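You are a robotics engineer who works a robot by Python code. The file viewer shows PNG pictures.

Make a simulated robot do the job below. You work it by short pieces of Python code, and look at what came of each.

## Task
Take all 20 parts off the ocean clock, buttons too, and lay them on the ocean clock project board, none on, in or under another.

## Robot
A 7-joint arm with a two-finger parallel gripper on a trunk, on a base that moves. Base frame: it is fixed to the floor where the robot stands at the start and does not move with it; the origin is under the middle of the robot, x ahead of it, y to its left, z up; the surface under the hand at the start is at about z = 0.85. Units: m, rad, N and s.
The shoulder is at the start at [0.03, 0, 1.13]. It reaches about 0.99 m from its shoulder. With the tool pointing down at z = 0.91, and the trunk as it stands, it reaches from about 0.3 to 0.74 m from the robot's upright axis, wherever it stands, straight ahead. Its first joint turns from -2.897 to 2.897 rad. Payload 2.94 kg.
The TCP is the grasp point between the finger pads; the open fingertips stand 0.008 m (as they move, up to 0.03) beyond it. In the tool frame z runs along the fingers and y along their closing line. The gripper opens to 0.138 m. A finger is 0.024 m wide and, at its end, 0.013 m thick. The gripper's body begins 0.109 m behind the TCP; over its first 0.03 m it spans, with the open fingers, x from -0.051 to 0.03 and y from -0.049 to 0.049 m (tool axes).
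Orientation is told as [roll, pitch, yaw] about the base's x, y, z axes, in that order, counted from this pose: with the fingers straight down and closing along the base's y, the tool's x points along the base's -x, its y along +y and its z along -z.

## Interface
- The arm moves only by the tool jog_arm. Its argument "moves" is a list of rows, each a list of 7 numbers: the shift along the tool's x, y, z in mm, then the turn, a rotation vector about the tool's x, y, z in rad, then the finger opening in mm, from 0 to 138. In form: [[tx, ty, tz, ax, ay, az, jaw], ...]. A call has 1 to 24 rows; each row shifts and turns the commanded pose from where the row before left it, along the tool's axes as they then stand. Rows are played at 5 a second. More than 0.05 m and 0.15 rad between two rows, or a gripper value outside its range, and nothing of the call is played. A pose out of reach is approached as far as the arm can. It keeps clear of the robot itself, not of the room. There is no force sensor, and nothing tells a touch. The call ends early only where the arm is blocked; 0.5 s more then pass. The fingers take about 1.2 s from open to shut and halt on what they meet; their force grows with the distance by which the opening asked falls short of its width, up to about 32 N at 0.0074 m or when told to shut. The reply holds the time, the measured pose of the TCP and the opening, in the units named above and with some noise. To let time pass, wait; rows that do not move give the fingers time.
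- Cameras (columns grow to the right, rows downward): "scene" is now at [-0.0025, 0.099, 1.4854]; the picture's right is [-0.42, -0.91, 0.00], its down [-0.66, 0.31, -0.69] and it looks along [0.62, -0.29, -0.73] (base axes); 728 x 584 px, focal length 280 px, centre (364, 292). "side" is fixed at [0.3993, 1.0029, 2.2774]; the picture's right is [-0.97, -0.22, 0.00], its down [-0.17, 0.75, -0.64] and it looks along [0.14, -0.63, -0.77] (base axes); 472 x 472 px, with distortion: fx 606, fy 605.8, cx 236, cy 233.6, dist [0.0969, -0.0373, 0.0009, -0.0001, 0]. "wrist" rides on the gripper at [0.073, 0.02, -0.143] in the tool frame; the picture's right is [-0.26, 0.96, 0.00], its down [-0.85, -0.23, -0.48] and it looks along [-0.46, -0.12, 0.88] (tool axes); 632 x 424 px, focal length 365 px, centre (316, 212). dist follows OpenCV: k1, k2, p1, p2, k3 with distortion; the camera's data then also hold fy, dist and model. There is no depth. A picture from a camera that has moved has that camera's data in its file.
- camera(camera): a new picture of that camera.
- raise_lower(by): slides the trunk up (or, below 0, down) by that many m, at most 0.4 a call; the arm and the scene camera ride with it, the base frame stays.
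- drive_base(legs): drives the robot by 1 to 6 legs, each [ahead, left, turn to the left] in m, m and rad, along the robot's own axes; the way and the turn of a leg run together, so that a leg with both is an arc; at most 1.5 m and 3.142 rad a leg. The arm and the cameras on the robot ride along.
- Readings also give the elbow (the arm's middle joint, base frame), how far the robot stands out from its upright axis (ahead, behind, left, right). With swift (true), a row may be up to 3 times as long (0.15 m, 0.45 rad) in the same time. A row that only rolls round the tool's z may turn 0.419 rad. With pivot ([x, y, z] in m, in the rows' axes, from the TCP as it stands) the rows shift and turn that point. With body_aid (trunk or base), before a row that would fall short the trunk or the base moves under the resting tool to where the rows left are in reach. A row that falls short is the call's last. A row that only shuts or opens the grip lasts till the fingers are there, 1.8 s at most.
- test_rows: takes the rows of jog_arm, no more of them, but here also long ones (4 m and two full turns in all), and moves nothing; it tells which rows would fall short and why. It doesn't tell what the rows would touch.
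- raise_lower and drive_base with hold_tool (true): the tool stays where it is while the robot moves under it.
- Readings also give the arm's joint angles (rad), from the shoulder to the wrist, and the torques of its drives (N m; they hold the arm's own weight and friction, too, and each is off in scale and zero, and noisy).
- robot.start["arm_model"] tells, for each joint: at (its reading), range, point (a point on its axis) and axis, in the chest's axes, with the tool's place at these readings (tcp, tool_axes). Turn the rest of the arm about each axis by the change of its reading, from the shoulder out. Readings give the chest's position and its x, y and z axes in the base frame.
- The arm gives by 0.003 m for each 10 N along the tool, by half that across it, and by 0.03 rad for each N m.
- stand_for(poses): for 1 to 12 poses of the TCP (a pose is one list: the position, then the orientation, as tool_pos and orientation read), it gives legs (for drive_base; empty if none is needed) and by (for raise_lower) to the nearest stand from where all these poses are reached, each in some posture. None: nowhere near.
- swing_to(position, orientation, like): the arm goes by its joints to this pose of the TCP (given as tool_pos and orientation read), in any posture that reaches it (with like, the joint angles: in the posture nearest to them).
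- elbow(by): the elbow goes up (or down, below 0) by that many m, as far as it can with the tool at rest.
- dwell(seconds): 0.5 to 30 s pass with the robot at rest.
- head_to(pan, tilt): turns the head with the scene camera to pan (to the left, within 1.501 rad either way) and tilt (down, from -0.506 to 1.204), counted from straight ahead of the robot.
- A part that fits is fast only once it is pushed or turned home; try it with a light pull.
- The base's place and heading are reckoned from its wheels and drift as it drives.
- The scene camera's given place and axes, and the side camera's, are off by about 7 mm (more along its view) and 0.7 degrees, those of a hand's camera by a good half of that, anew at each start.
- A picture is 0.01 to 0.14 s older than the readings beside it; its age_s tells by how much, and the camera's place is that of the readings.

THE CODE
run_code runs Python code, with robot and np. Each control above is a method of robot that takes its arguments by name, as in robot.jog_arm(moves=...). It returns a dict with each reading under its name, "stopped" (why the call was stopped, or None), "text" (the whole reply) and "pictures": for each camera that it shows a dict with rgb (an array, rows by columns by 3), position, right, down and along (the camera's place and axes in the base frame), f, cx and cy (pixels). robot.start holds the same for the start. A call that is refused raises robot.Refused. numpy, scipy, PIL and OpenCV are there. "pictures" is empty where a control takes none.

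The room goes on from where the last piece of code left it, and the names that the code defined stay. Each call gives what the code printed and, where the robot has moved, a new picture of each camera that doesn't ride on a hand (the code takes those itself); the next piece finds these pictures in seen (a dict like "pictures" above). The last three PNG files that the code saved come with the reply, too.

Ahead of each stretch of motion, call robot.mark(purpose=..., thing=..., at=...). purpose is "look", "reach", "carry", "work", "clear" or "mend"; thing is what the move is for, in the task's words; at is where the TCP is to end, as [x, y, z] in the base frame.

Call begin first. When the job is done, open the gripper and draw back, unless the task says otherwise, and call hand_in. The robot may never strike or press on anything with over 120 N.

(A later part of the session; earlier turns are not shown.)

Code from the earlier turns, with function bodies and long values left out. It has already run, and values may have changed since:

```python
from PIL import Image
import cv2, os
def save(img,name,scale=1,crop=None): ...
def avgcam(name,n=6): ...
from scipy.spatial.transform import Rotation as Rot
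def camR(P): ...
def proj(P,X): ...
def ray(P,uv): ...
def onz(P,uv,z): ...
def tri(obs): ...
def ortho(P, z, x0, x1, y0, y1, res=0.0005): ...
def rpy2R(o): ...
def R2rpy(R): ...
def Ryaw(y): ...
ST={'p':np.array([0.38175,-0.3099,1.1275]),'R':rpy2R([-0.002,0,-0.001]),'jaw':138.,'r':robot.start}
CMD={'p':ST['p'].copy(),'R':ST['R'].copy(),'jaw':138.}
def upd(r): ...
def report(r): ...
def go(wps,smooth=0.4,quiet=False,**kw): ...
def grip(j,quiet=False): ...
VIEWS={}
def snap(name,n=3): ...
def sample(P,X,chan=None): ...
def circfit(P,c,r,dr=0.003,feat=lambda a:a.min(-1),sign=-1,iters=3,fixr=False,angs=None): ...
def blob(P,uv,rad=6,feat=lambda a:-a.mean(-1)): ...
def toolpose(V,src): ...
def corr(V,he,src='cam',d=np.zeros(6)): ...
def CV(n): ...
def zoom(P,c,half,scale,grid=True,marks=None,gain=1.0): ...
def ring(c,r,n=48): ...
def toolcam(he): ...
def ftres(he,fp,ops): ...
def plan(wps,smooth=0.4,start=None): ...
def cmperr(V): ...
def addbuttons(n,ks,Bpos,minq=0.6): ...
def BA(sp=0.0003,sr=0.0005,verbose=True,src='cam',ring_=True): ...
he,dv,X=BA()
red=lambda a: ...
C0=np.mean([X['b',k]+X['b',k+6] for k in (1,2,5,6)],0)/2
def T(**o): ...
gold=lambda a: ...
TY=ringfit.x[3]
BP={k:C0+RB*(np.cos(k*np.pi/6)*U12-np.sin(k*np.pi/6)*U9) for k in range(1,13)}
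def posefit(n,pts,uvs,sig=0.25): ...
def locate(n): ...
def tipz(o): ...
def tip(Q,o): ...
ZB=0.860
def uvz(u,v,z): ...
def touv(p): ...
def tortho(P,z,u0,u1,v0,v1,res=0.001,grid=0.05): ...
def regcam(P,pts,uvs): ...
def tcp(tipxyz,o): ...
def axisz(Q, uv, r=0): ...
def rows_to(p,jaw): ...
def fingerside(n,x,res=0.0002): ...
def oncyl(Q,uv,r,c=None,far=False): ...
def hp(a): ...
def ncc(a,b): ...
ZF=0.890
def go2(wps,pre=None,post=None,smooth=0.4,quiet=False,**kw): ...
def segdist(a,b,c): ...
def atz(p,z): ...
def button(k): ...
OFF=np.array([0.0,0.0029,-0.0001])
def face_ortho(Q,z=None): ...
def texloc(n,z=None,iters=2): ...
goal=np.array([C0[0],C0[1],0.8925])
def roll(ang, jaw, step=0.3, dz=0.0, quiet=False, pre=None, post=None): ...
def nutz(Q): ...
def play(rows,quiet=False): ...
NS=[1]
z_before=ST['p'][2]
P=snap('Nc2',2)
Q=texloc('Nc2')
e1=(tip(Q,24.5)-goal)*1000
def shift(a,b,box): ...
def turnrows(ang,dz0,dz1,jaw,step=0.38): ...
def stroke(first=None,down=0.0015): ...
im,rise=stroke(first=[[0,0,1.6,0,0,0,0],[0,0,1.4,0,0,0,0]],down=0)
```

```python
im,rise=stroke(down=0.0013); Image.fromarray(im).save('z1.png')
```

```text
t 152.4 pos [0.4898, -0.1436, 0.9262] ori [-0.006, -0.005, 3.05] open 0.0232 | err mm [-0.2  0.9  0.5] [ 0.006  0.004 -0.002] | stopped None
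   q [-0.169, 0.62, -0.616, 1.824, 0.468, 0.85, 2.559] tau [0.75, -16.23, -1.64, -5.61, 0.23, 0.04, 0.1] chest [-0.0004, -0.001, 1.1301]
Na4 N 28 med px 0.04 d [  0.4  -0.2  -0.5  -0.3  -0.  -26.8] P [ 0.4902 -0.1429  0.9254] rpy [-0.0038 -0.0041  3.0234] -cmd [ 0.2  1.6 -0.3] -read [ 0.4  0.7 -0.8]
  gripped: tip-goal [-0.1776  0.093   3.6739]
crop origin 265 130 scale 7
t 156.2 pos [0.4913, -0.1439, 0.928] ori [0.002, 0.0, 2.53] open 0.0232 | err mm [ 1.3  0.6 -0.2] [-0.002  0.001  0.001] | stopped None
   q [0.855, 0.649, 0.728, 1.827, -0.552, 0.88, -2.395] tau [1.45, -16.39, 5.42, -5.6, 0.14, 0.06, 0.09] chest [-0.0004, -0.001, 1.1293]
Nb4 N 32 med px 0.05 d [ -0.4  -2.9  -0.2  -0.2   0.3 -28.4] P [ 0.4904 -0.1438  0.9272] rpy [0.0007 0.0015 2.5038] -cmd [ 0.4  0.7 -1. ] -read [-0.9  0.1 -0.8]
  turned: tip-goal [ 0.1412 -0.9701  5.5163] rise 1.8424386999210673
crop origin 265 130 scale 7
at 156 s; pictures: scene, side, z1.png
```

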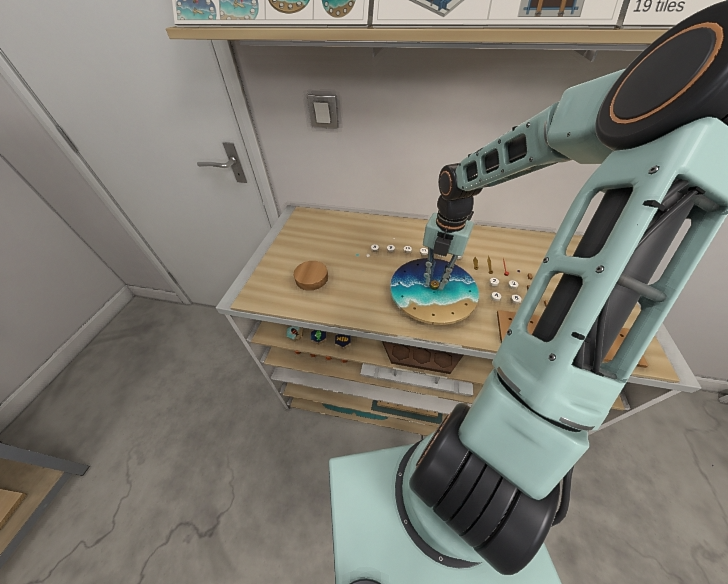

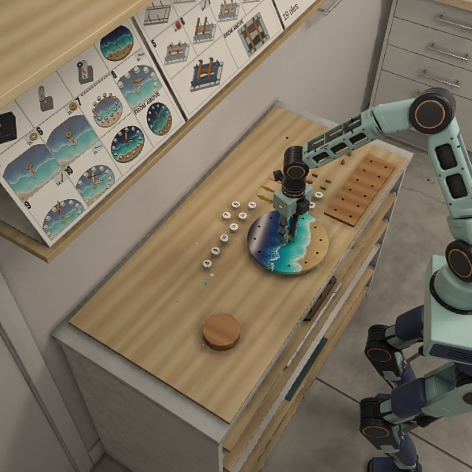

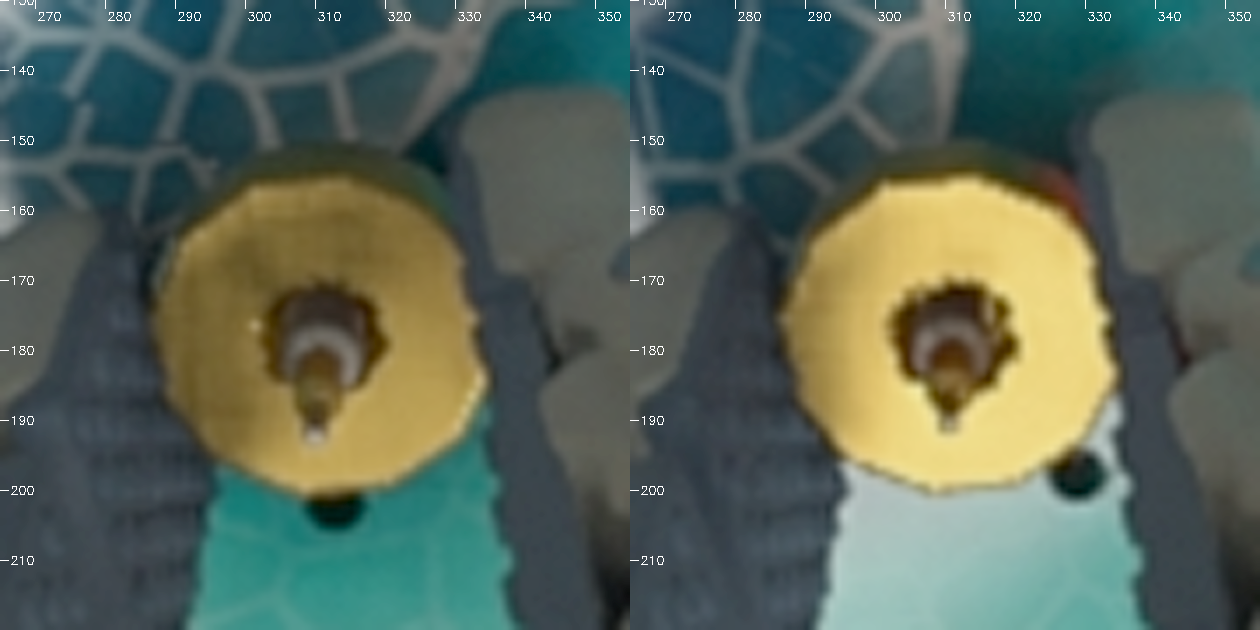

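```python
play([[0,0,-1.2,0,0,0,0],[0,0,-1.3,0,0,0,0]])
P=snap('Nc4',2); Q=texloc('Nc4'); e1=(tip(Q,24.5)-goal)*1000; print('tip-goal',e1)
a,b=VIEWS['Nb4']['rgb'],VIEWS['Nc4']['rgb']
print('board edge',shift(a,b,(560,225,625,265)),'puck',shift(a,b,(5,350,25,400)),'face',shift(a,b,(150,200,220,270)),shift(a,b,(420,20,500,90)))
Image.fromarray(np.hstack([zoom(VIEWS['Nb4'],(310,175),45,7,gain=1.4),zoom(P,(310,175),45,7,gain=1.4)])).save('z1.png')
```

```text
t 156.8 pos [0.4901, -0.1449, 0.9307] ori [0.002, 0.002, 2.529] open 0.0232 | err mm [ 0.1 -0.4 -0. ] [-0.003 -0.     0.   ] | stopped None
   q [0.857, 0.644, 0.73, 1.826, -0.546, 0.885, -2.395] tau [1.58, -15.76, 5.36, -5.77, 0.15, 0.01, 0.06] chest [-0.0005, -0.0009, 1.1293]
Nc4 N 32 med px 0.04 d [  0.5  -1.5  -1.    0.3  -0.1 -28.2] P [ 0.4902 -0.1438  0.9304] rpy [0.0027 0.0022 2.5008] -cmd [ 0.2  0.6 -0.3] -read [ 0.1  1.1 -0.3]
tip-goal [-0.0695 -1.0583  8.7059]
board edge (-0.65, -3.81, 0.89) puck (3.24, -2.64, 0.97) face (1.76, -2.3, 0.93) (-3.6, -1.28, 0.97)
crop origin 265 130 scale 7
crop origin 265 130 scale 7
at 157 s; pictures: scene, side, z1.png
```

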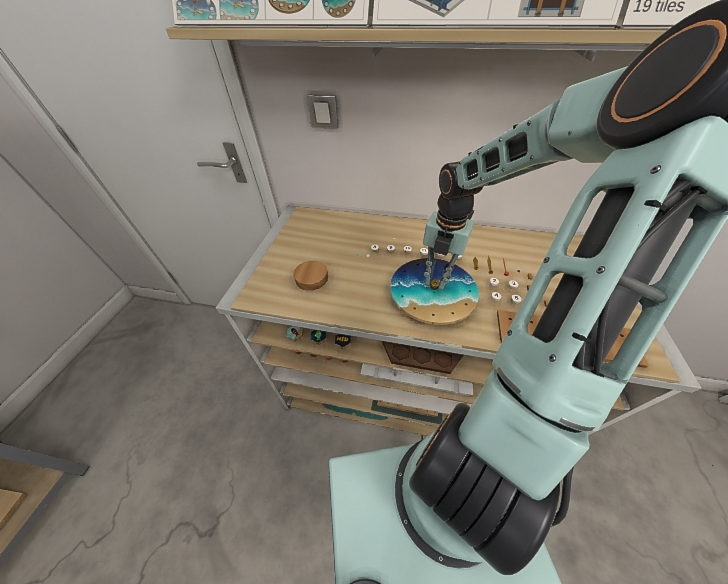

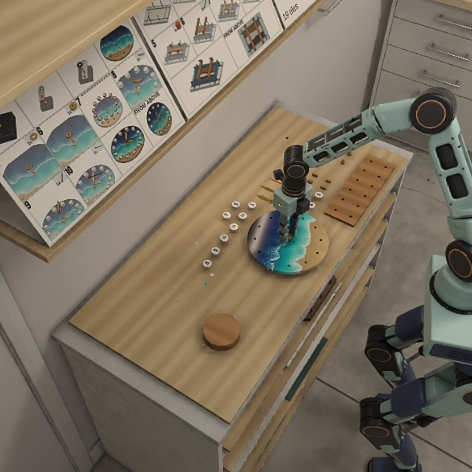

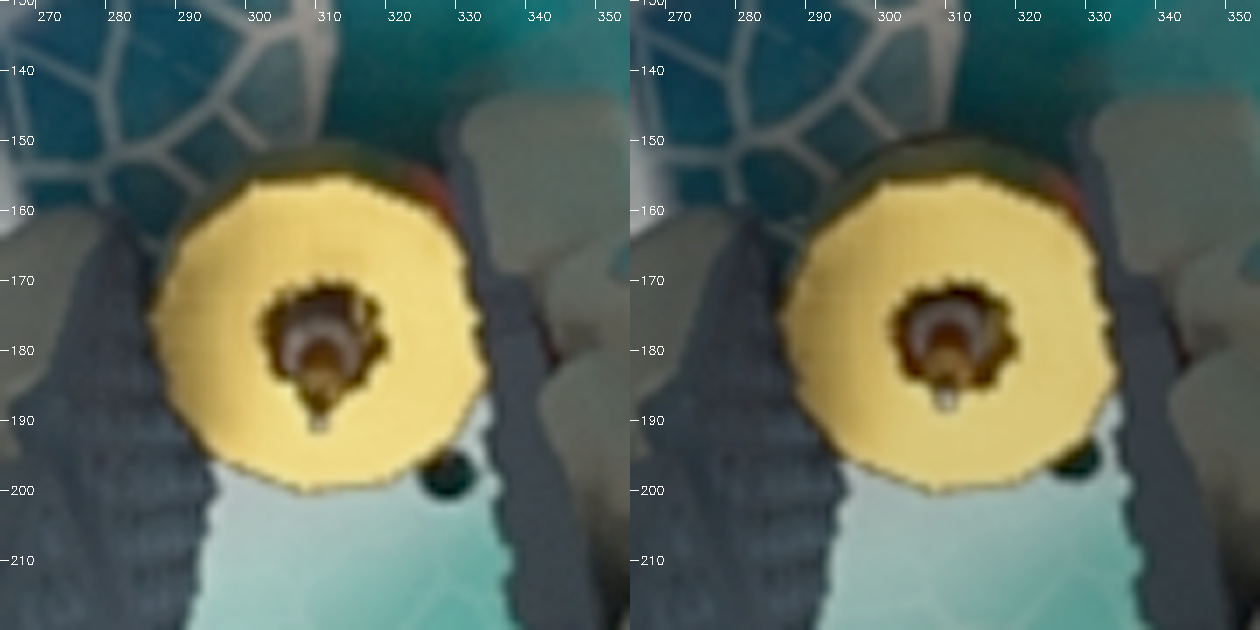

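```python
OFF=np.array([0.0002,0.0012,-0.0003])
g=uvz(-0.10,-0.135,ZB+0.0012); q=tcp(g,23); p=CMD['p'].copy()
robot.mark(purpose='carry',thing='nut',at=(q+OFF).round(4).tolist())
go2([dict(p=p+[0,0,0.02],v=0.035),dict(p=atz(p,0.959),v=0.08),dict(p=atz(q,0.945),yaw=TY+np.pi/2+0.1),dict(p=q+[0,0,0.03],yaw=TY+np.pi/2,v=0.12),dict(p=q+[0,0,0.011],v=0.1),dict(p=q,v=0.03)])
P=snap('Np',2); cmperr(P); z0=zoom(P,(310,175),45,7,gain=1.4)
if 0.022<ST['r']['opening']<0.027:
    robot.mark(purpose='clear',thing='nut',at=(q+OFF).round(4).tolist())
    grip(32)
    P=snap('Np2',2)
Image.fromarray(np.hstack([z0,zoom(P,(310,175),45,7,gain=1.4)])).save('z1.png'); save(P['rgb'],'w.png',2)
S=avgcam('scene'); Image.fromarray(zoom(S,(440,290),50,9)).save('z2.png')
```

```text
t 160.7 pos [0.3504, -0.2351, 0.8911] ori [0.001, -0.002, 1.221] open 0.0232 | err mm [0.6 1.3 0.4] [0.002 0.    0.001] | stopped None
   q [1.007, 0.473, 0.433, 2.143, -0.342, 0.595, -1.55] tau [1.62, -14.12, 3.35, -4.58, 0.14, -0.06, 0.06] chest [-0.0004, -0.0008, 1.1294]
cam-pose [ 0.351  -0.2325  0.8917] [ 0.002  -0.0033  1.2222] minus cmd [1.3 3.9 1. ] [0.0038 0.0008 0.0026] minus read [0.6 2.6 0.6]
crop origin 265 130 scale 7
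t 161.2 pos [0.3501, -0.2352, 0.8914] ori [0.001, -0.002, 1.221] open 0.0323 | err mm [0.3 1.2 0.7] [0.002 0.    0.001] | stopped None
   q [1.009, 0.471, 0.433, 2.143, -0.342, 0.595, -1.55] tau [0.98, -13.81, 3.03, -4.7, 0.1, -0.11, 0.13] chest [-0.0005, -0.0009, 1.1294]
crop origin 265 130 scale 7
crop origin 390 240 scale 9
at 161 s; pictures: scene, side, z1.png, w.png, z2.png
```

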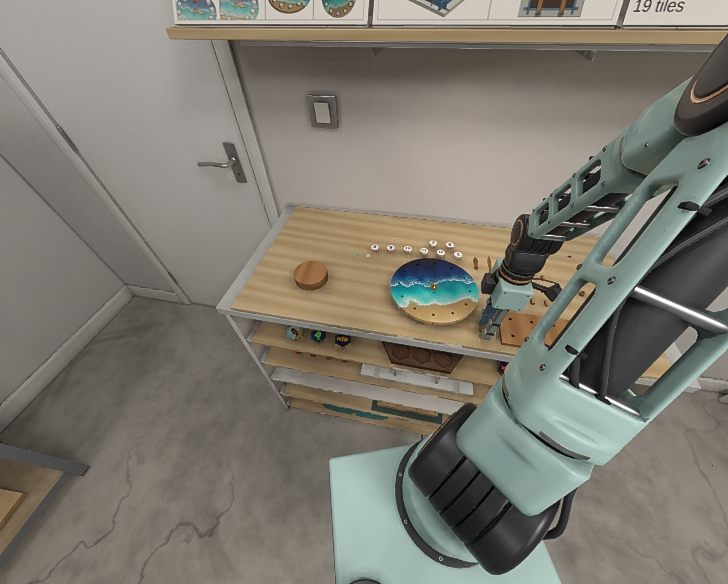

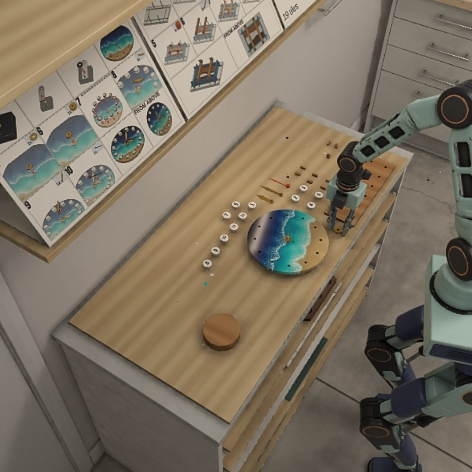

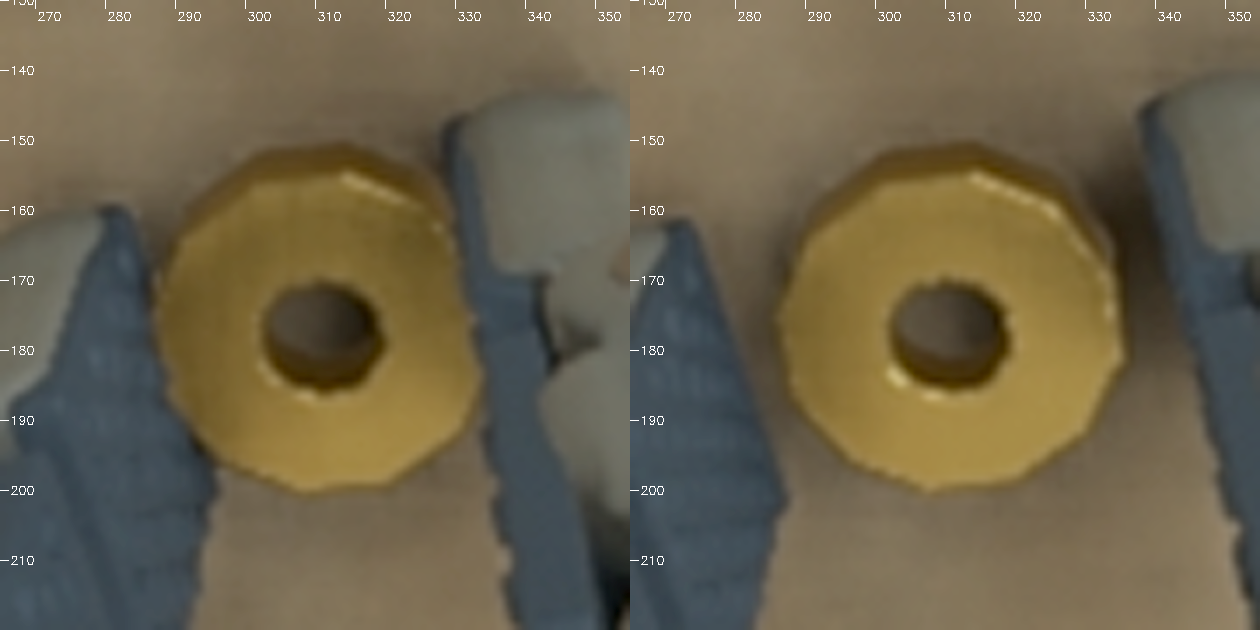

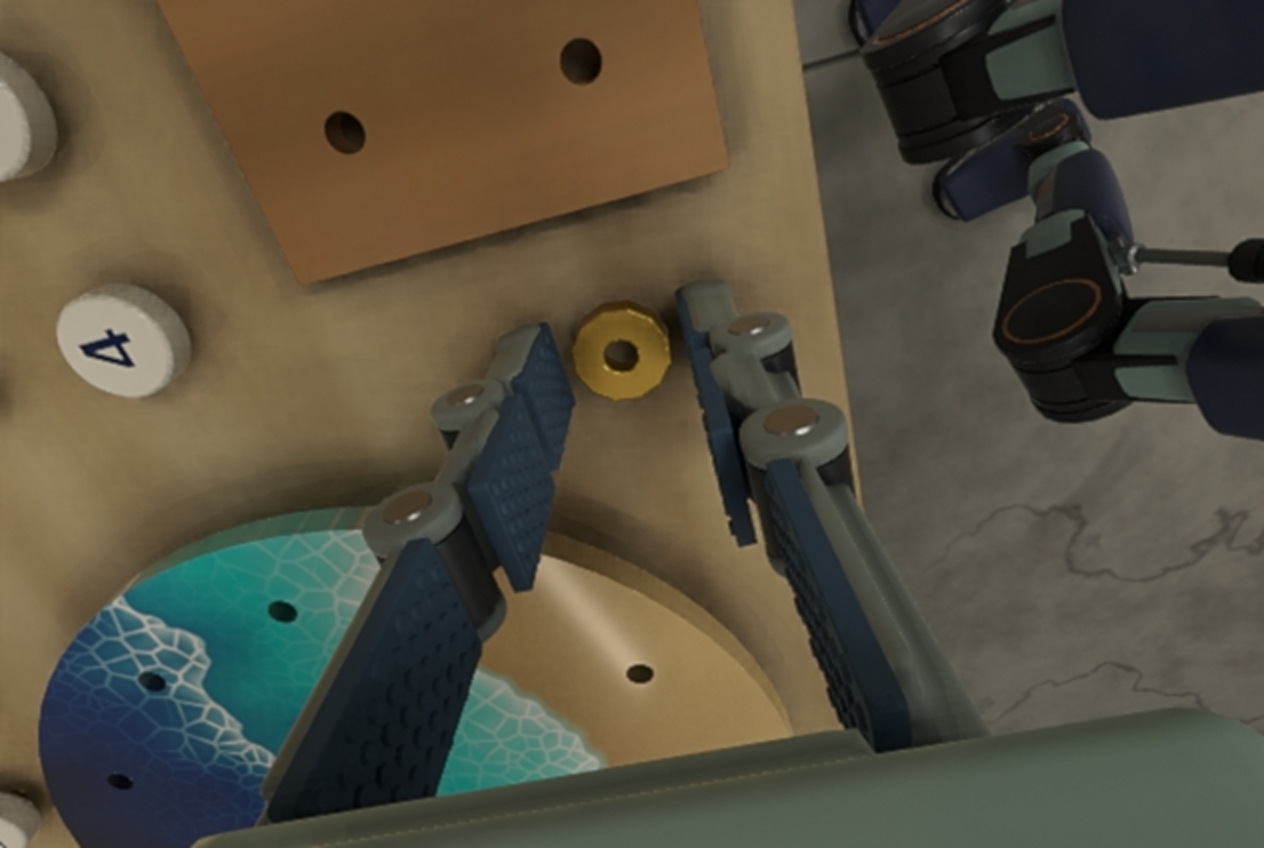

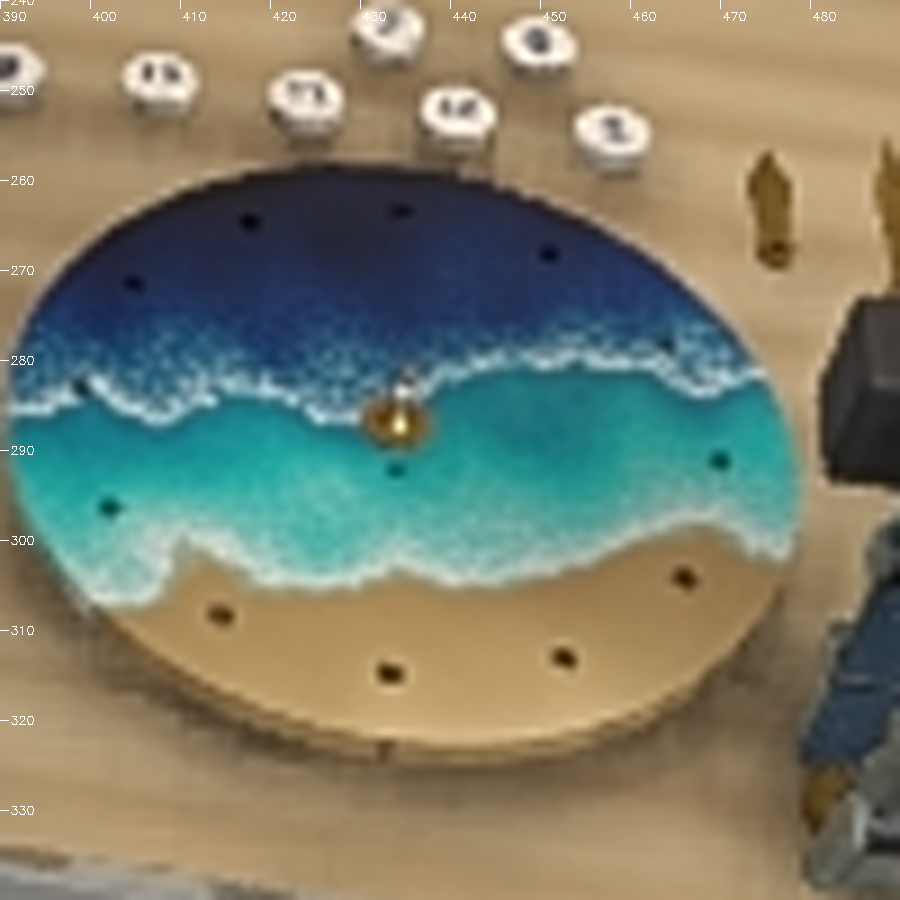

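```python
goal=np.array([C0[0],C0[1],0.8900]); p=tcp(goal,22)
robot.mark(purpose='reach',thing='washer',at=(p+OFF).round(4).tolist())
go2([dict(p=CMD['p']+[0,0,0.02],v=0.1),dict(p=atz(CMD['p'],0.945),v=0.18),dict(p=atz(p,0.965)),dict(p=p+[0,0,0.014],v=0.08)])
P=snap('Wa'); cmperr(P); Q=texloc('Wa'); print('tip-goal',(tip(Q,22)-goal)*1000)
save(P['rgb'],'w.png',2); Image.fromarray(zoom(P,(311,165),30,15,gain=1.3)).save('z1.png')
for z in (0.891,0.892,0.893,0.894):
    f=circfit(Q,[C0[0],C0[1],z],0.010,dr=0.003,feat=lambda a:a[...,0]-a[...,2]); print(z,touv(f[0])*1000,f[1],f[2])
```

```text
t 163.6 pos [0.4904, -0.1444, 0.9321] ori [0.003, -0.002, 1.221] open 0.0323 | err mm [ 0.3 -0.3 -1.3] [0.003 0.002 0.001] | stopped None
   q [0.677, 0.567, 0.478, 1.826, -0.337, 0.833, -1.253] tau [1.81, -16.33, 3.75, -5.6, 0.07, -0.06, 0.06] chest [-0.0004, -0.0009, 1.1294]
cam-pose [ 0.4899 -0.1417  0.9322] [ 0.0038 -0.0025  1.2203] minus cmd [-0.2  2.4 -1.2] [0.0037 0.0027 0.0007] minus read [-0.5  2.7  0.1]
Wa N 33 med px 0.05 d [ -0.6  -1.6  -0.    1.2  -0.2 -26.3] P [ 0.4892 -0.1433  0.9322] rpy [ 0.004  -0.0037  1.194 ] -cmd [-0.9  0.7 -1.2] -read [-1.2  1.1  0.1]
tip-goal [-1.1564 -0.3331 13.0601]
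crop origin 281 135 scale 15
0.891 [  0.0129  -0.0286 891.    ] 0.011187687741932418 0.9583333333333334
0.892 [ -0.1201  -0.4091 892.    ] 0.011129453345818587 0.9583333333333334
0.893 [ -0.2536  -0.7856 893.    ] 0.011065041947618327 0.9583333333333334
0.894 [ -0.3811  -1.164  894.    ] 0.011006452437270544 0.9583333333333334
at 164 s; pictures: scene, side, w.png, z1.png
```

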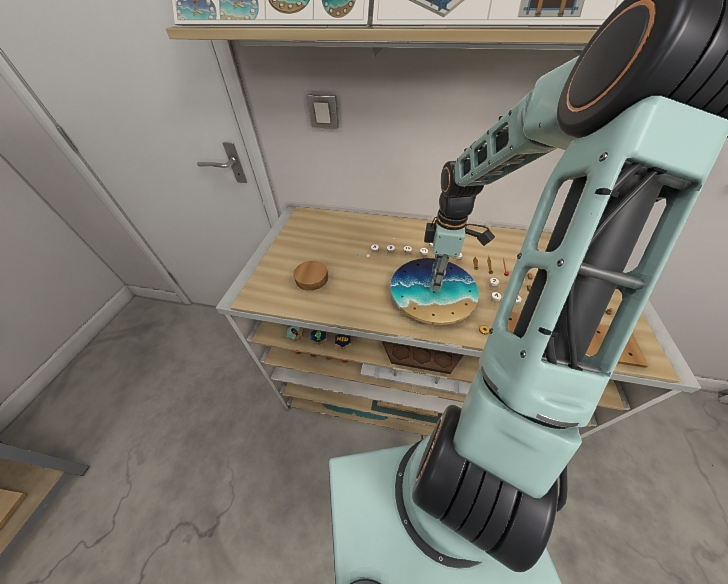

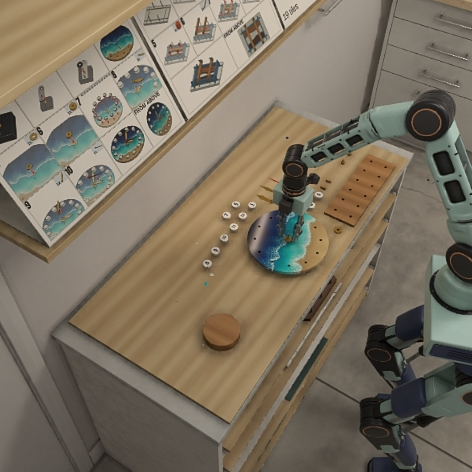

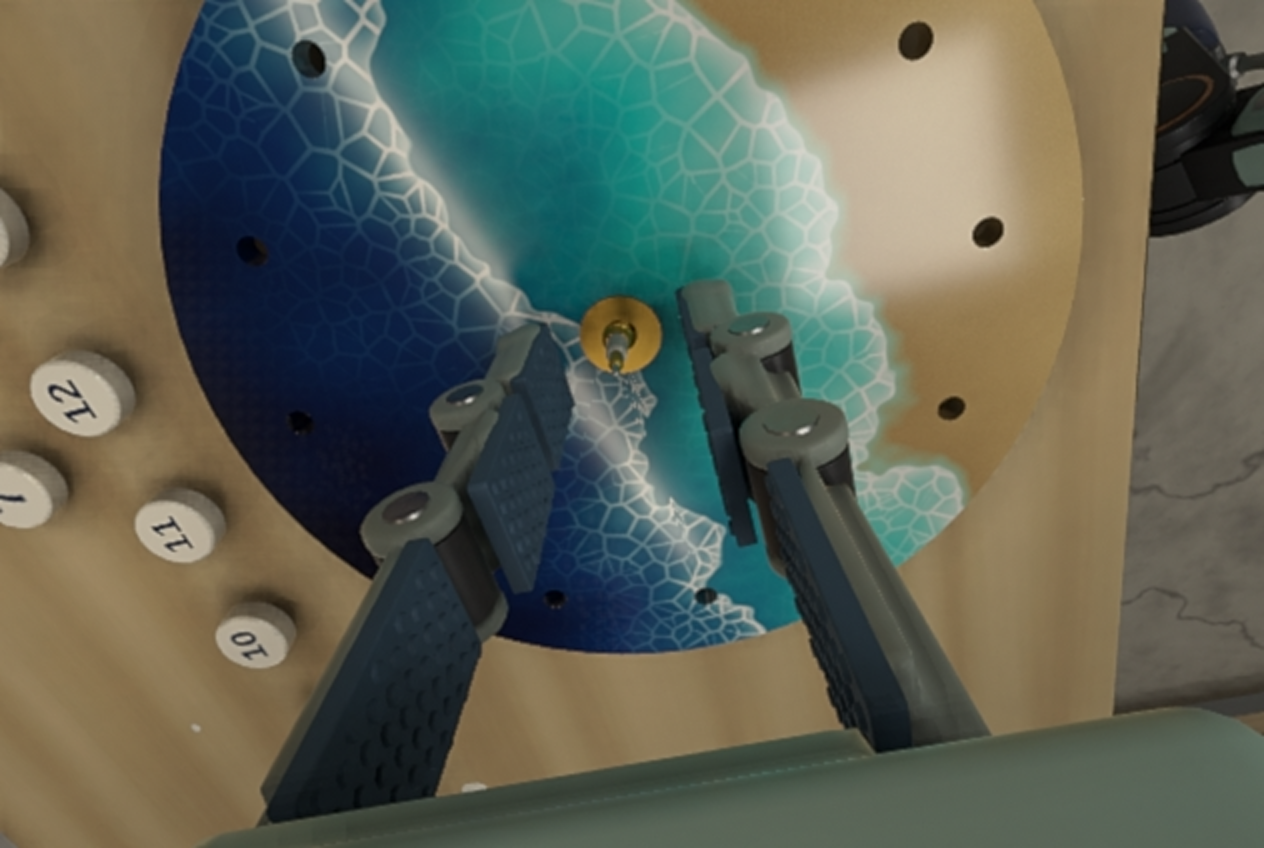

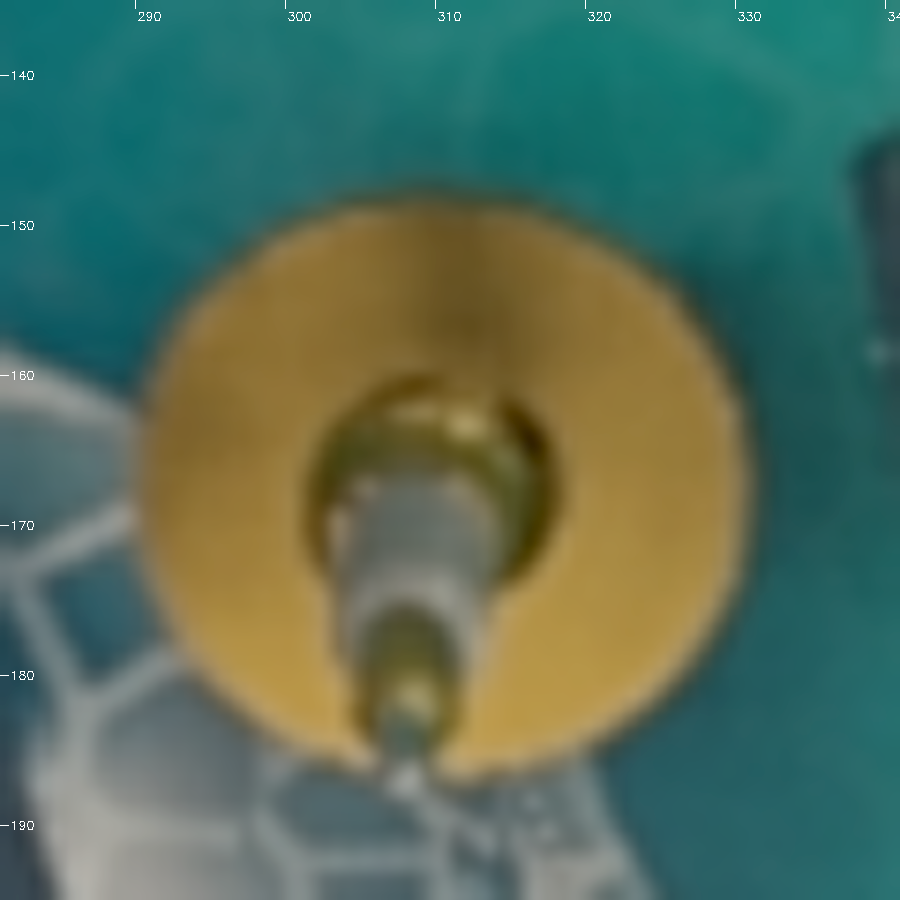

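```python
p=goal+[0,0,tipz(22)]-np.array([-0.0002,0.0011,-0.0003])-[0,0,0.0009]
go2([dict(p=p+[0,0,0.003],v=0.04),dict(p=p,v=0.015)])
P=snap('Wb',1); Q=texloc('Wb'); print('tip-goal',(tip(Q,32)-goal)*1000)
z0=zoom(P,(310,175),45,7,gain=1.4)
robot.mark(purpose='work',thing='washer',at=(p+OFF+[0,0,0.04]).round(4).tolist())
grip(0)
P=snap('Wc',1); Q=texloc('Wc'); print('tip-goal',(tip(Q,22)-goal)*1000)
Image.fromarray(np.hstack([z0,zoom(P,(310,175),45,7,gain=1.4)])).save('z1.png')
```

```text
t 164.8 pos [0.4918, -0.1427, 0.921] ori [-0.001, -0.001, 1.221] open 0.0323 | err mm [1.3 1.3 2.5] [ 0.001 -0.001  0.001] | stopped None
   q [0.665, 0.592, 0.466, 1.827, -0.351, 0.806, -1.241] tau [0.56, -11.8, 2.52, -4.13, 0.0, -0.33, 0.16] chest [-0.001, 0.0001, 1.1299]
Wb N 34 med px 0.04 d [  0.4  -2.3  -0.7   1.4  -0.3 -26.9] P [ 0.4907 -0.143   0.9209] rpy [ 0.0007 -0.003   1.1943] -cmd [0.2 0.9 2.4] -read [-1.1 -0.3 -0.1]
tip-goal [ 0.4438 -0.0651  1.5088]
crop origin 265 130 scale 7
t 165.8 pos [0.4916, -0.1422, 0.9205] ori [-0.002, 0.0, 1.222] open 0.0075 | err mm [1.1 1.8 2. ] [-0.001 -0.002  0.002] | stopped None
   q [0.661, 0.59, 0.464, 1.829, -0.353, 0.805, -1.237] tau [1.28, -12.68, 2.69, -3.68, -0.07, -0.33, 0.09] chest [-0.0009, 0.0002, 1.1297]
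Wc N 32 med px 0.05 d [ -1.1  -2.   -0.4   0.6   0.1 -24.5] P [ 0.4906 -0.1426  0.9202] rpy [-0.0001 -0.0012  1.1953] -cmd [0.1 1.4 1.7] -read [-1.  -0.4 -0.3]
tip-goal [0.3279 0.347  1.1304]
crop origin 265 130 scale 7
at 166 s; pictures: scene, side, z1.png
```

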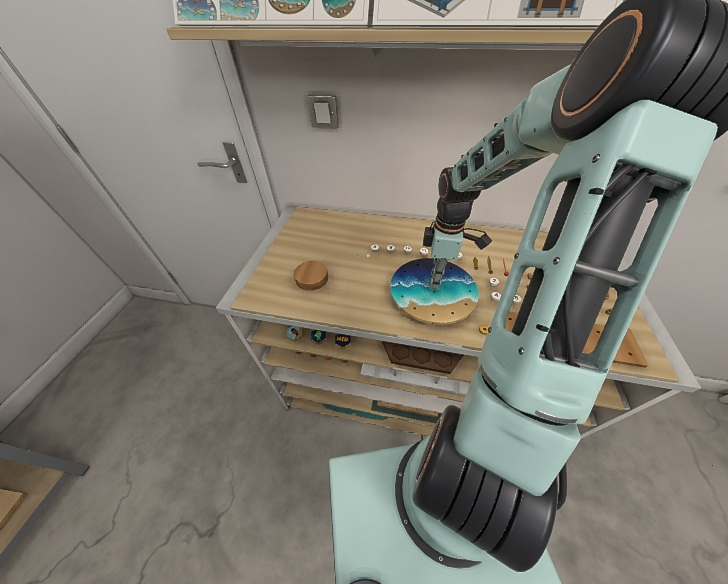

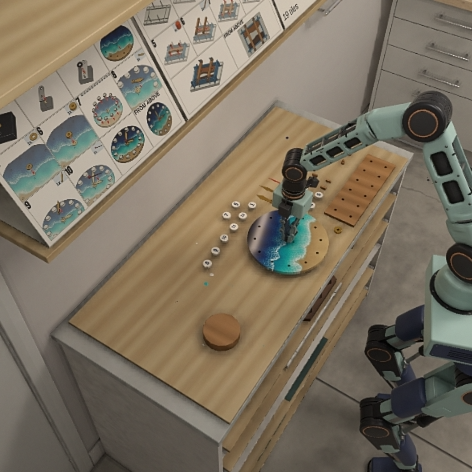

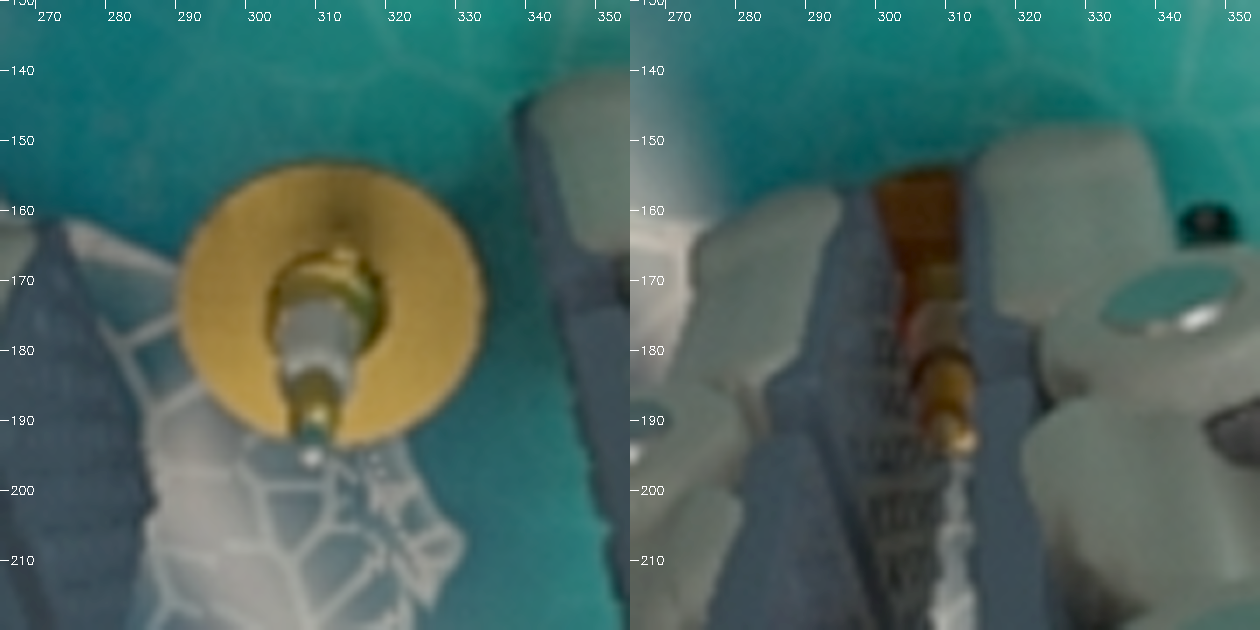

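```python
robot.mark(purpose='mend',thing='washer',at=(CMD['p']+OFF+[0,0,0.001]).round(4).tolist())
play([[0,0,0,0,0,0,27],[0,0,-0.9,0,0,0,27],[0,0,0,0,0,0,27]])
P=snap('Wd',1); Q=texloc('Wd'); print('P z',Q['P'][2])
z0=zoom(P,(310,175),45,7,gain=1.4)
grip(19.5)
P=snap('We',1); Q=texloc('We'); print('P z',Q['P'][2])
Image.fromarray(np.hstack([z0,zoom(P,(310,175),45,7,gain=1.4)])).save('z1.png')
```

```text
t 167.2 pos [0.4919, -0.1423, 0.9208] ori [-0.004, 0.001, 1.222] open 0.0268 | err mm [1.4 1.7 1.4] [-0.002 -0.003  0.002] | stopped None
   q [0.661, 0.586, 0.464, 1.833, -0.354, 0.801, -1.237] tau [1.55, -13.75, 3.03, -3.32, 0.15, 0.08, 0.12] chest [-0.0006, -0.0, 1.1297]
Wd N 34 med px 0.05 d [ -1.1  -2.   -0.4   0.7  -0.2 -24.7] P [ 0.491  -0.1426  0.9205] rpy [-0.0031 -0.0001  1.1961] -cmd [0.5 1.4 1.1] -read [-0.9 -0.3 -0.3]
P z 0.9205312998139542
crop origin 265 130 scale 7
t 172.4 pos [0.4922, -0.1423, 0.9211] ori [-0.008, 0.001, 1.221] open 0.0169 | err mm [1.7 1.7 1.7] [-0.004 -0.007  0.001] | stopped None
   q [0.66, 0.586, 0.464, 1.834, -0.354, 0.799, -1.237] tau [1.22, -12.88, 2.98, -3.52, 0.16, 0.03, 0.12] chest [-0.0007, -0.0, 1.1297]
We N 34 med px 0.06 d [ -1.3  -1.   -1.1   2.    0.2 -25.2] P [ 0.4911 -0.1426  0.9209] rpy [-0.0078  0.0003  1.1962] -cmd [0.6 1.3 1.4] -read [-1.1 -0.3 -0.2]
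P z 0.9208521614249986
crop origin 265 130 scale 7
at 172 s; pictures: scene, side, z1.png
```

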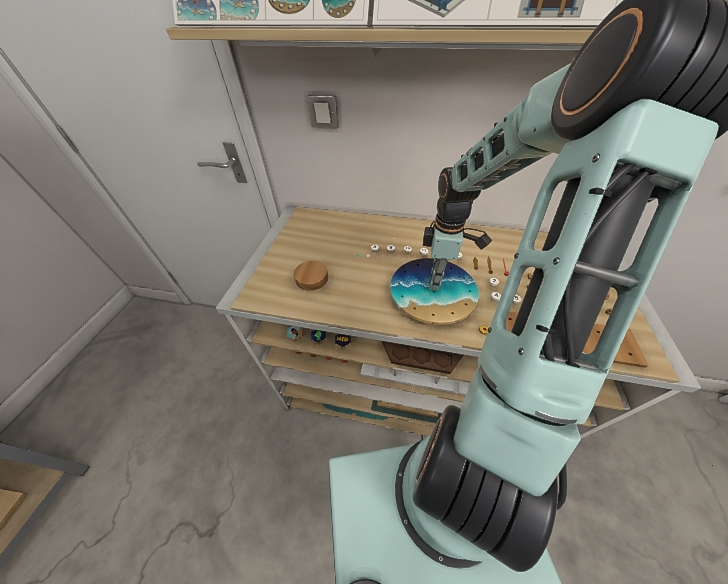

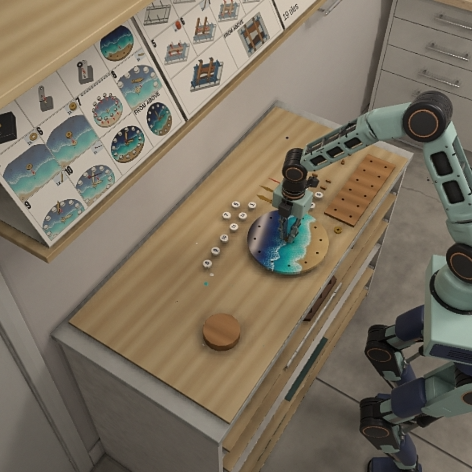

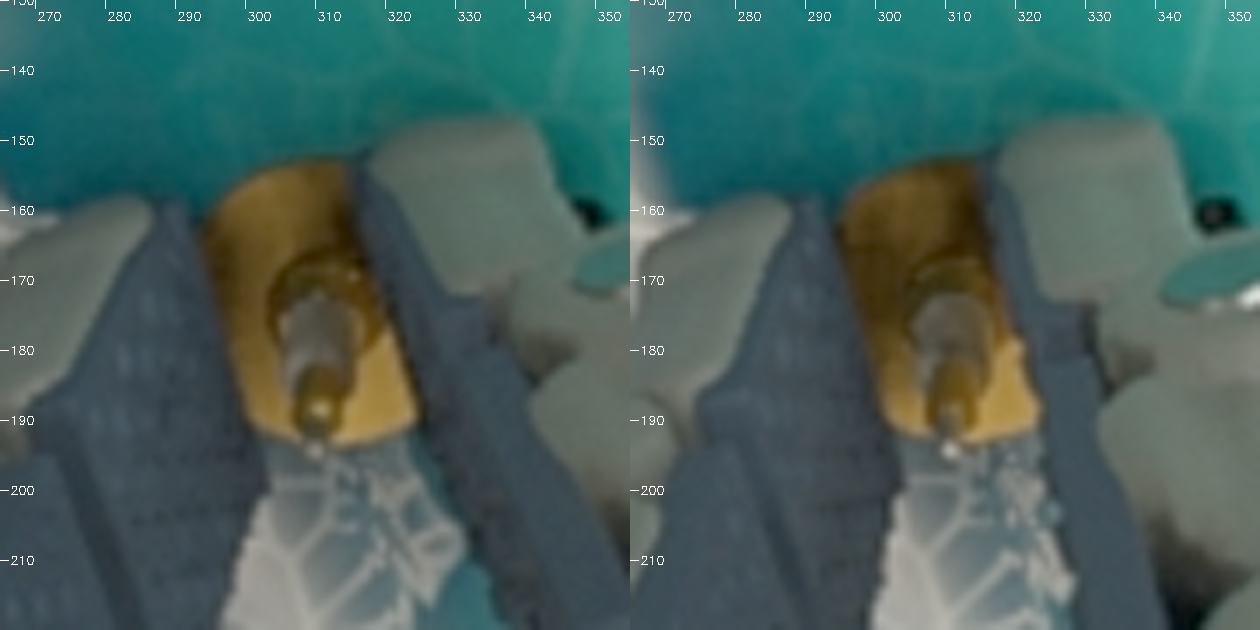

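```python
print(CMD['p'])
play([[0,0,-2.5,0,0,0,19.5],[0,0,-2.5,0,0,0,19.5],[0,0,0,0,0,0,26]])
P=snap('Wf',1); Q=texloc('Wf'); print('P z',Q['P'][2])
z0=zoom(P,(310,175),45,7,gain=1.4)
f=circfit(Q,[C0[0],C0[1],0.891],0.011,dr=0.002,feat=lambda a:a[...,0]-a[...,2]); print((f[0]-C0)*1000,f[1],f[2])
e=f[0]-tip(Q,26); print('washer - tip',e*1000, 'along closing line',e@Q['R'][:,1]*1000)
Image.fromarray(z0).save('z1.png')
```

```text
[ 0.4905 -0.144   0.9194]
t 173.3 pos [0.4904, -0.1432, 0.9222] ori [-0.003, 0.003, 1.224] open 0.0261 | err mm [-0.1  0.8 -2.2] [-0.004 -0.002  0.004] | stopped None
   q [0.663, 0.578, 0.466, 1.836, -0.351, 0.805, -1.241] tau [1.2, -15.96, 3.64, -5.85, 0.09, 0.09, 0.09] chest [0.0012, 0.0003, 1.1294]
Wf N 32 med px 0.05 d [ -1.   -2.4  -1.3   0.7  -0.  -25. ] P [ 0.49   -0.1424  0.9232] rpy [-0.0038 -0.      1.1967] -cmd [-0.5  1.5 -1.2] -read [-0.4  0.8  1. ]
P z 0.923239451501612
crop origin 265 130 scale 7
[ 0.1482 -0.079  -8.3561] 0.011158367189186204 0.9722222222222222
washer - tip [ 0.3702 -0.475  -2.9791] along closing line -0.507035682308316
at 173 s; pictures: scene, side, z1.png
```

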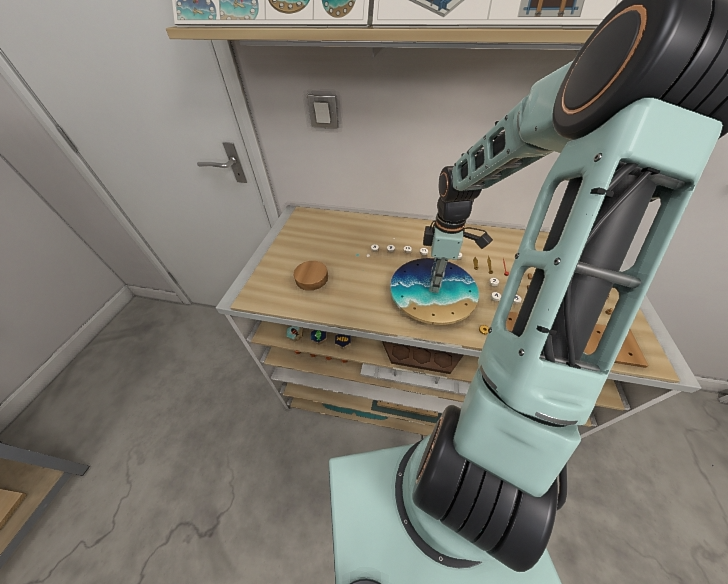

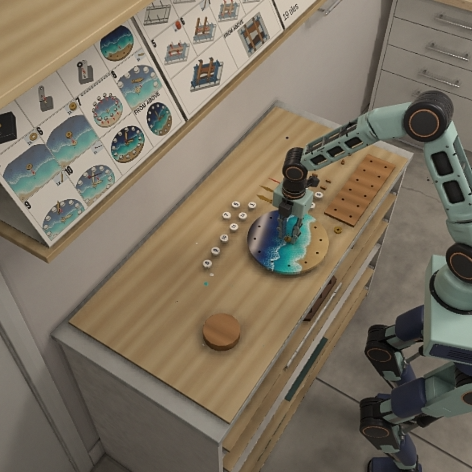

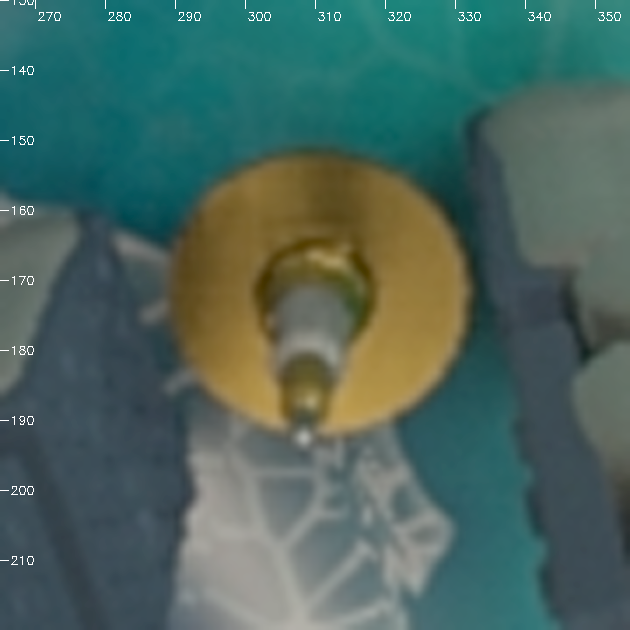

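```python
p=np.array([CMD['p'][0]+0.0001,CMD['p'][1]-0.0002,0.9197])
go2([dict(p=p,v=0.012)],smooth=0.2)
P=snap('Wg',1); Q=texloc('Wg'); print('P z',Q['P'][2])
z0=zoom(P,(310,175),45,7,gain=1.4)
grip(19.5)
P=snap('Wh',1); Q=texloc('Wh'); print('P z',Q['P'][2])
Image.fromarray(np.hstack([z0,zoom(P,(310,175),45,7,gain=1.4)])).save('z1.png')
```

```text
t 174.1 pos [0.4903, -0.1425, 0.9215] ori [-0.003, 0.003, 1.224] open 0.0261 | err mm [-0.3  1.7  1.8] [-0.004 -0.002  0.004] | stopped None
   q [0.661, 0.585, 0.464, 1.836, -0.354, 0.799, -1.237] tau [0.62, -13.66, 3.11, -4.41, 0.03, -0.2, 0.14] chest [0.0008, 0.0004, 1.1296]
Wg N 34 med px 0.05 d [  0.3  -2.6  -0.4   0.7  -0.2 -26.4] P [ 0.49   -0.1424  0.9207] rpy [-0.0033 -0.0002  1.1965] -cmd [-0.6  1.7  1. ] -read [-0.3  0.1 -0.8]
P z 0.9206855781080511
crop origin 265 130 scale 7
t 174.9 pos [0.4907, -0.144, 0.9213] ori [-0.002, 0.003, 1.224] open 0.0177 | err mm [0.1 0.2 1.6] [-0.004 -0.001  0.004] | stopped None
   q [0.661, 0.585, 0.464, 1.834, -0.353, 0.803, -1.239] tau [1.32, -13.62, 3.02, -4.46, 0.04, -0.26, 0.1] chest [-0.0013, 0.0005, 1.13]
Wh N 32 med px 0.06 d [ -1.   -0.5  -0.8   1.    0.1 -26.9] P [ 0.4898 -0.1422  0.9213] rpy [-0.0024  0.0001  1.1966] -cmd [-0.8  2.   1.6] -read [-0.9  1.8  0. ]
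P z 0.9213080844399321
crop origin 265 130 scale 7
at 175 s; pictures: scene, side, z1.png
```

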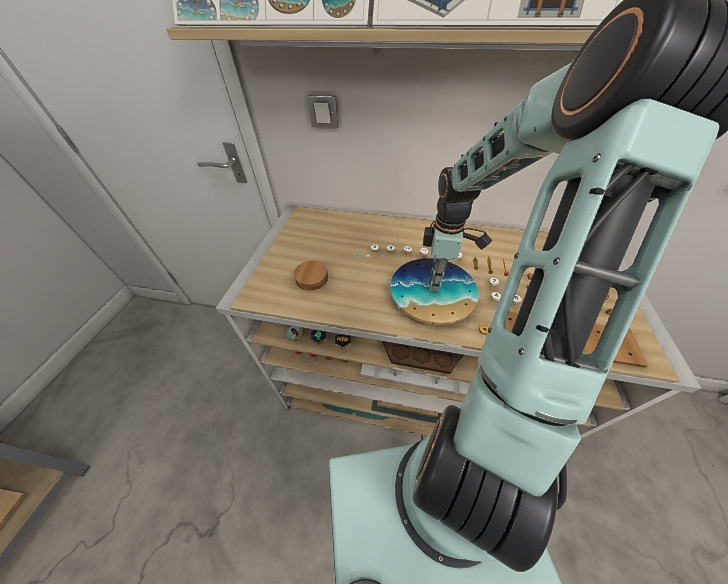

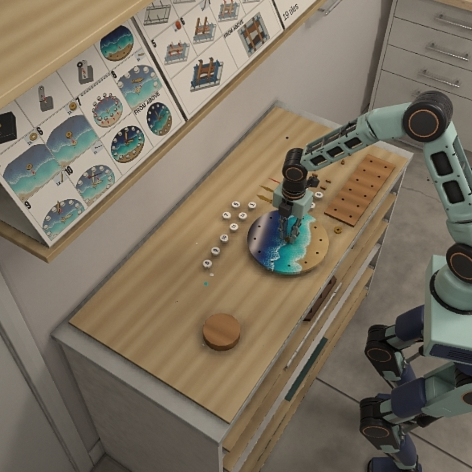

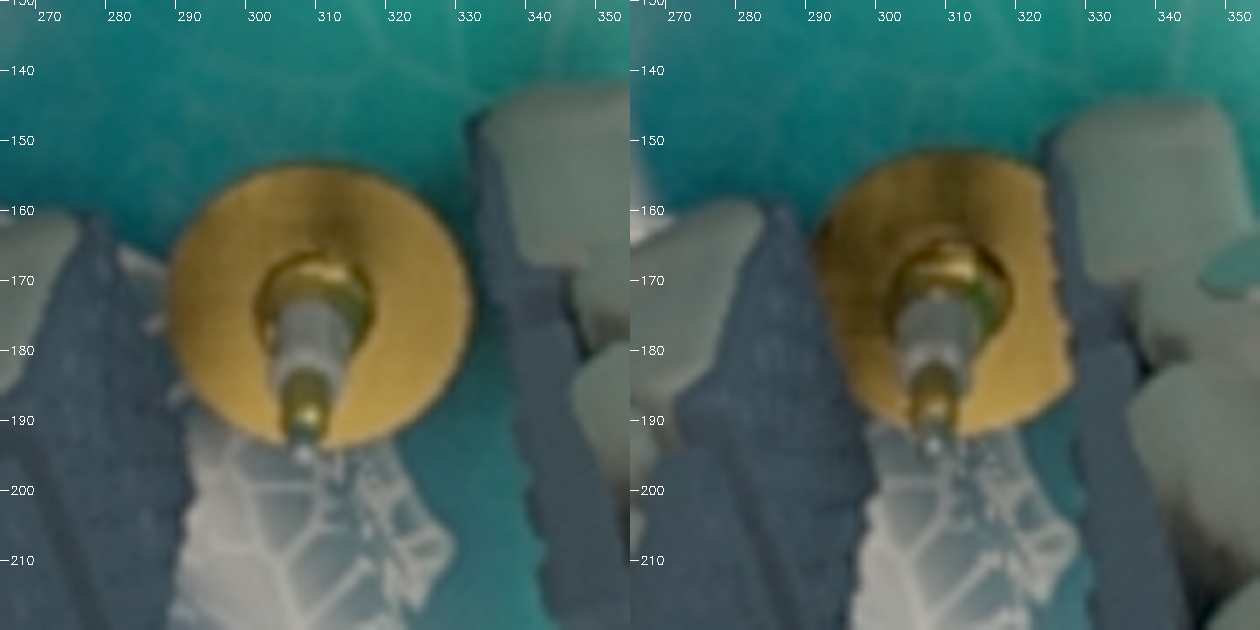

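```python
HP={k:np.r_[BP[k][:2],ZF] for k in BP}
def holeloc(n,ks,rot=0.0):
    Q=CV(n); pts=[];uvs=[]
    Rz=Rot.from_rotvec([0,0,rot]).as_matrix()
    for k in ks:
        c=np.r_[C0[:2],0]+Rz@(HP[k]-np.r_[C0[:2],0])
        f=circfit(Q,c,0.0035,dr=0.0028,feat=lambda a:a.max(-1),sign=1)
        if f is None: continue
        print('  hole',k,((f[0]-c)*1000).round(1),round(f[1],4),round(f[2],2))
        if f[2]>0.6: pts.append(c); uvs.append(proj(Q,f[0])[0])
    return pts,uvs
n='Np2'
pts,uvs=holeloc(n,[1,2,3,5],0.027)
Q=CV(n)
for k,uv in (((0,0),(290.5,30.5)),((0,1),(172.5,66))): pts.append(X[('h',)+k]); uvs.append(blob(Q,uv,13))
Q=posefit(n,pts,uvs)
cc=lambda z:[C0[0],C0[1],z]
mk=[(proj(Q,ring(cc(z),0.12,200)),col,True) for z,col in [(0.890,(255,255,255)),(0.882,(255,0,0)),(0.878,(0,0,255))]]
Image.fromarray(np.vstack([np.hstack([zoom(Q,c,35,10,gain=1.4,marks=m) for m in (None,mk)]) for c in ((150,265),(310,285))])).save('z1.png')
n='P5'; Q=CV(n)
pts=[];uvs=[]
for k,uv in (((0,1),(319,8)),((1,1),(201.5,43)),((2,1),(93,76))):
    if uv[1]>12: pts.append(X[('h',)+k]); uvs.append(blob(Q,uv,13))
pts.append(X['blue',]); uvs.append(blob(Q,(318.5,346),6,lambda a:-a[...,0]))
Q=posefit(n,pts,uvs)
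mk=[(proj(Q,ring(cc(z),0.12,200)),col,True) for z,col in [(0.890,(255,255,255)),(0.882,(255,0,0)),(0.878,(0,0,255))]]
Image.fromarray(np.hstack([zoom(Q,(550,120),35,10,gain=1.4,marks=m) for m in (None,mk)])).save('z2.png')
Image.fromarray(np.vstack([tortho(CV(n),ZB,-0.185,-0.135,-0.1,0.1,0.00015,0.01) for n in ('B6','B5','Wa')])).save('z3.png')
```

```text
hole 1 [2.2 3.1 0. ] 0.0037 1.0
  hole 2 [2.1 3.  0. ] 0.0037 1.0
  hole 3 [1.8 3.  0. ] 0.0037 1.0
  hole 5 [1.4 3.  0. ] 0.0037 1.0
Np2 N 6 med px 0.18 d [-0.9 -1.8 -1.  -0.  -0.7 -4.6] P [ 0.3499 -0.2344  0.8909] rpy [ 0.0009 -0.0032  1.217 ] -cmd [-140.7  -90.2  -28.8] -read [-0.2  0.8 -0.5]
crop origin 115 230 scale 10
crop origin 115 230 scale 10
crop origin 275 250 scale 10
crop origin 275 250 scale 10
P5 N 3 med px 0.02 d [-0.1  0.3  0.7 -0.  -0.2 -0.1] P [ 0.4258 -0.3573  0.8975] rpy [ 0.0039  0.0042 -0.3523] -cmd [ -64.8 -213.2  -22.2] -read [-1.2 -0.3  1.3]
crop origin 515 85 scale 10
crop origin 515 85 scale 10
at 175 s; pictures: z1.png, z2.png, z3.png
```

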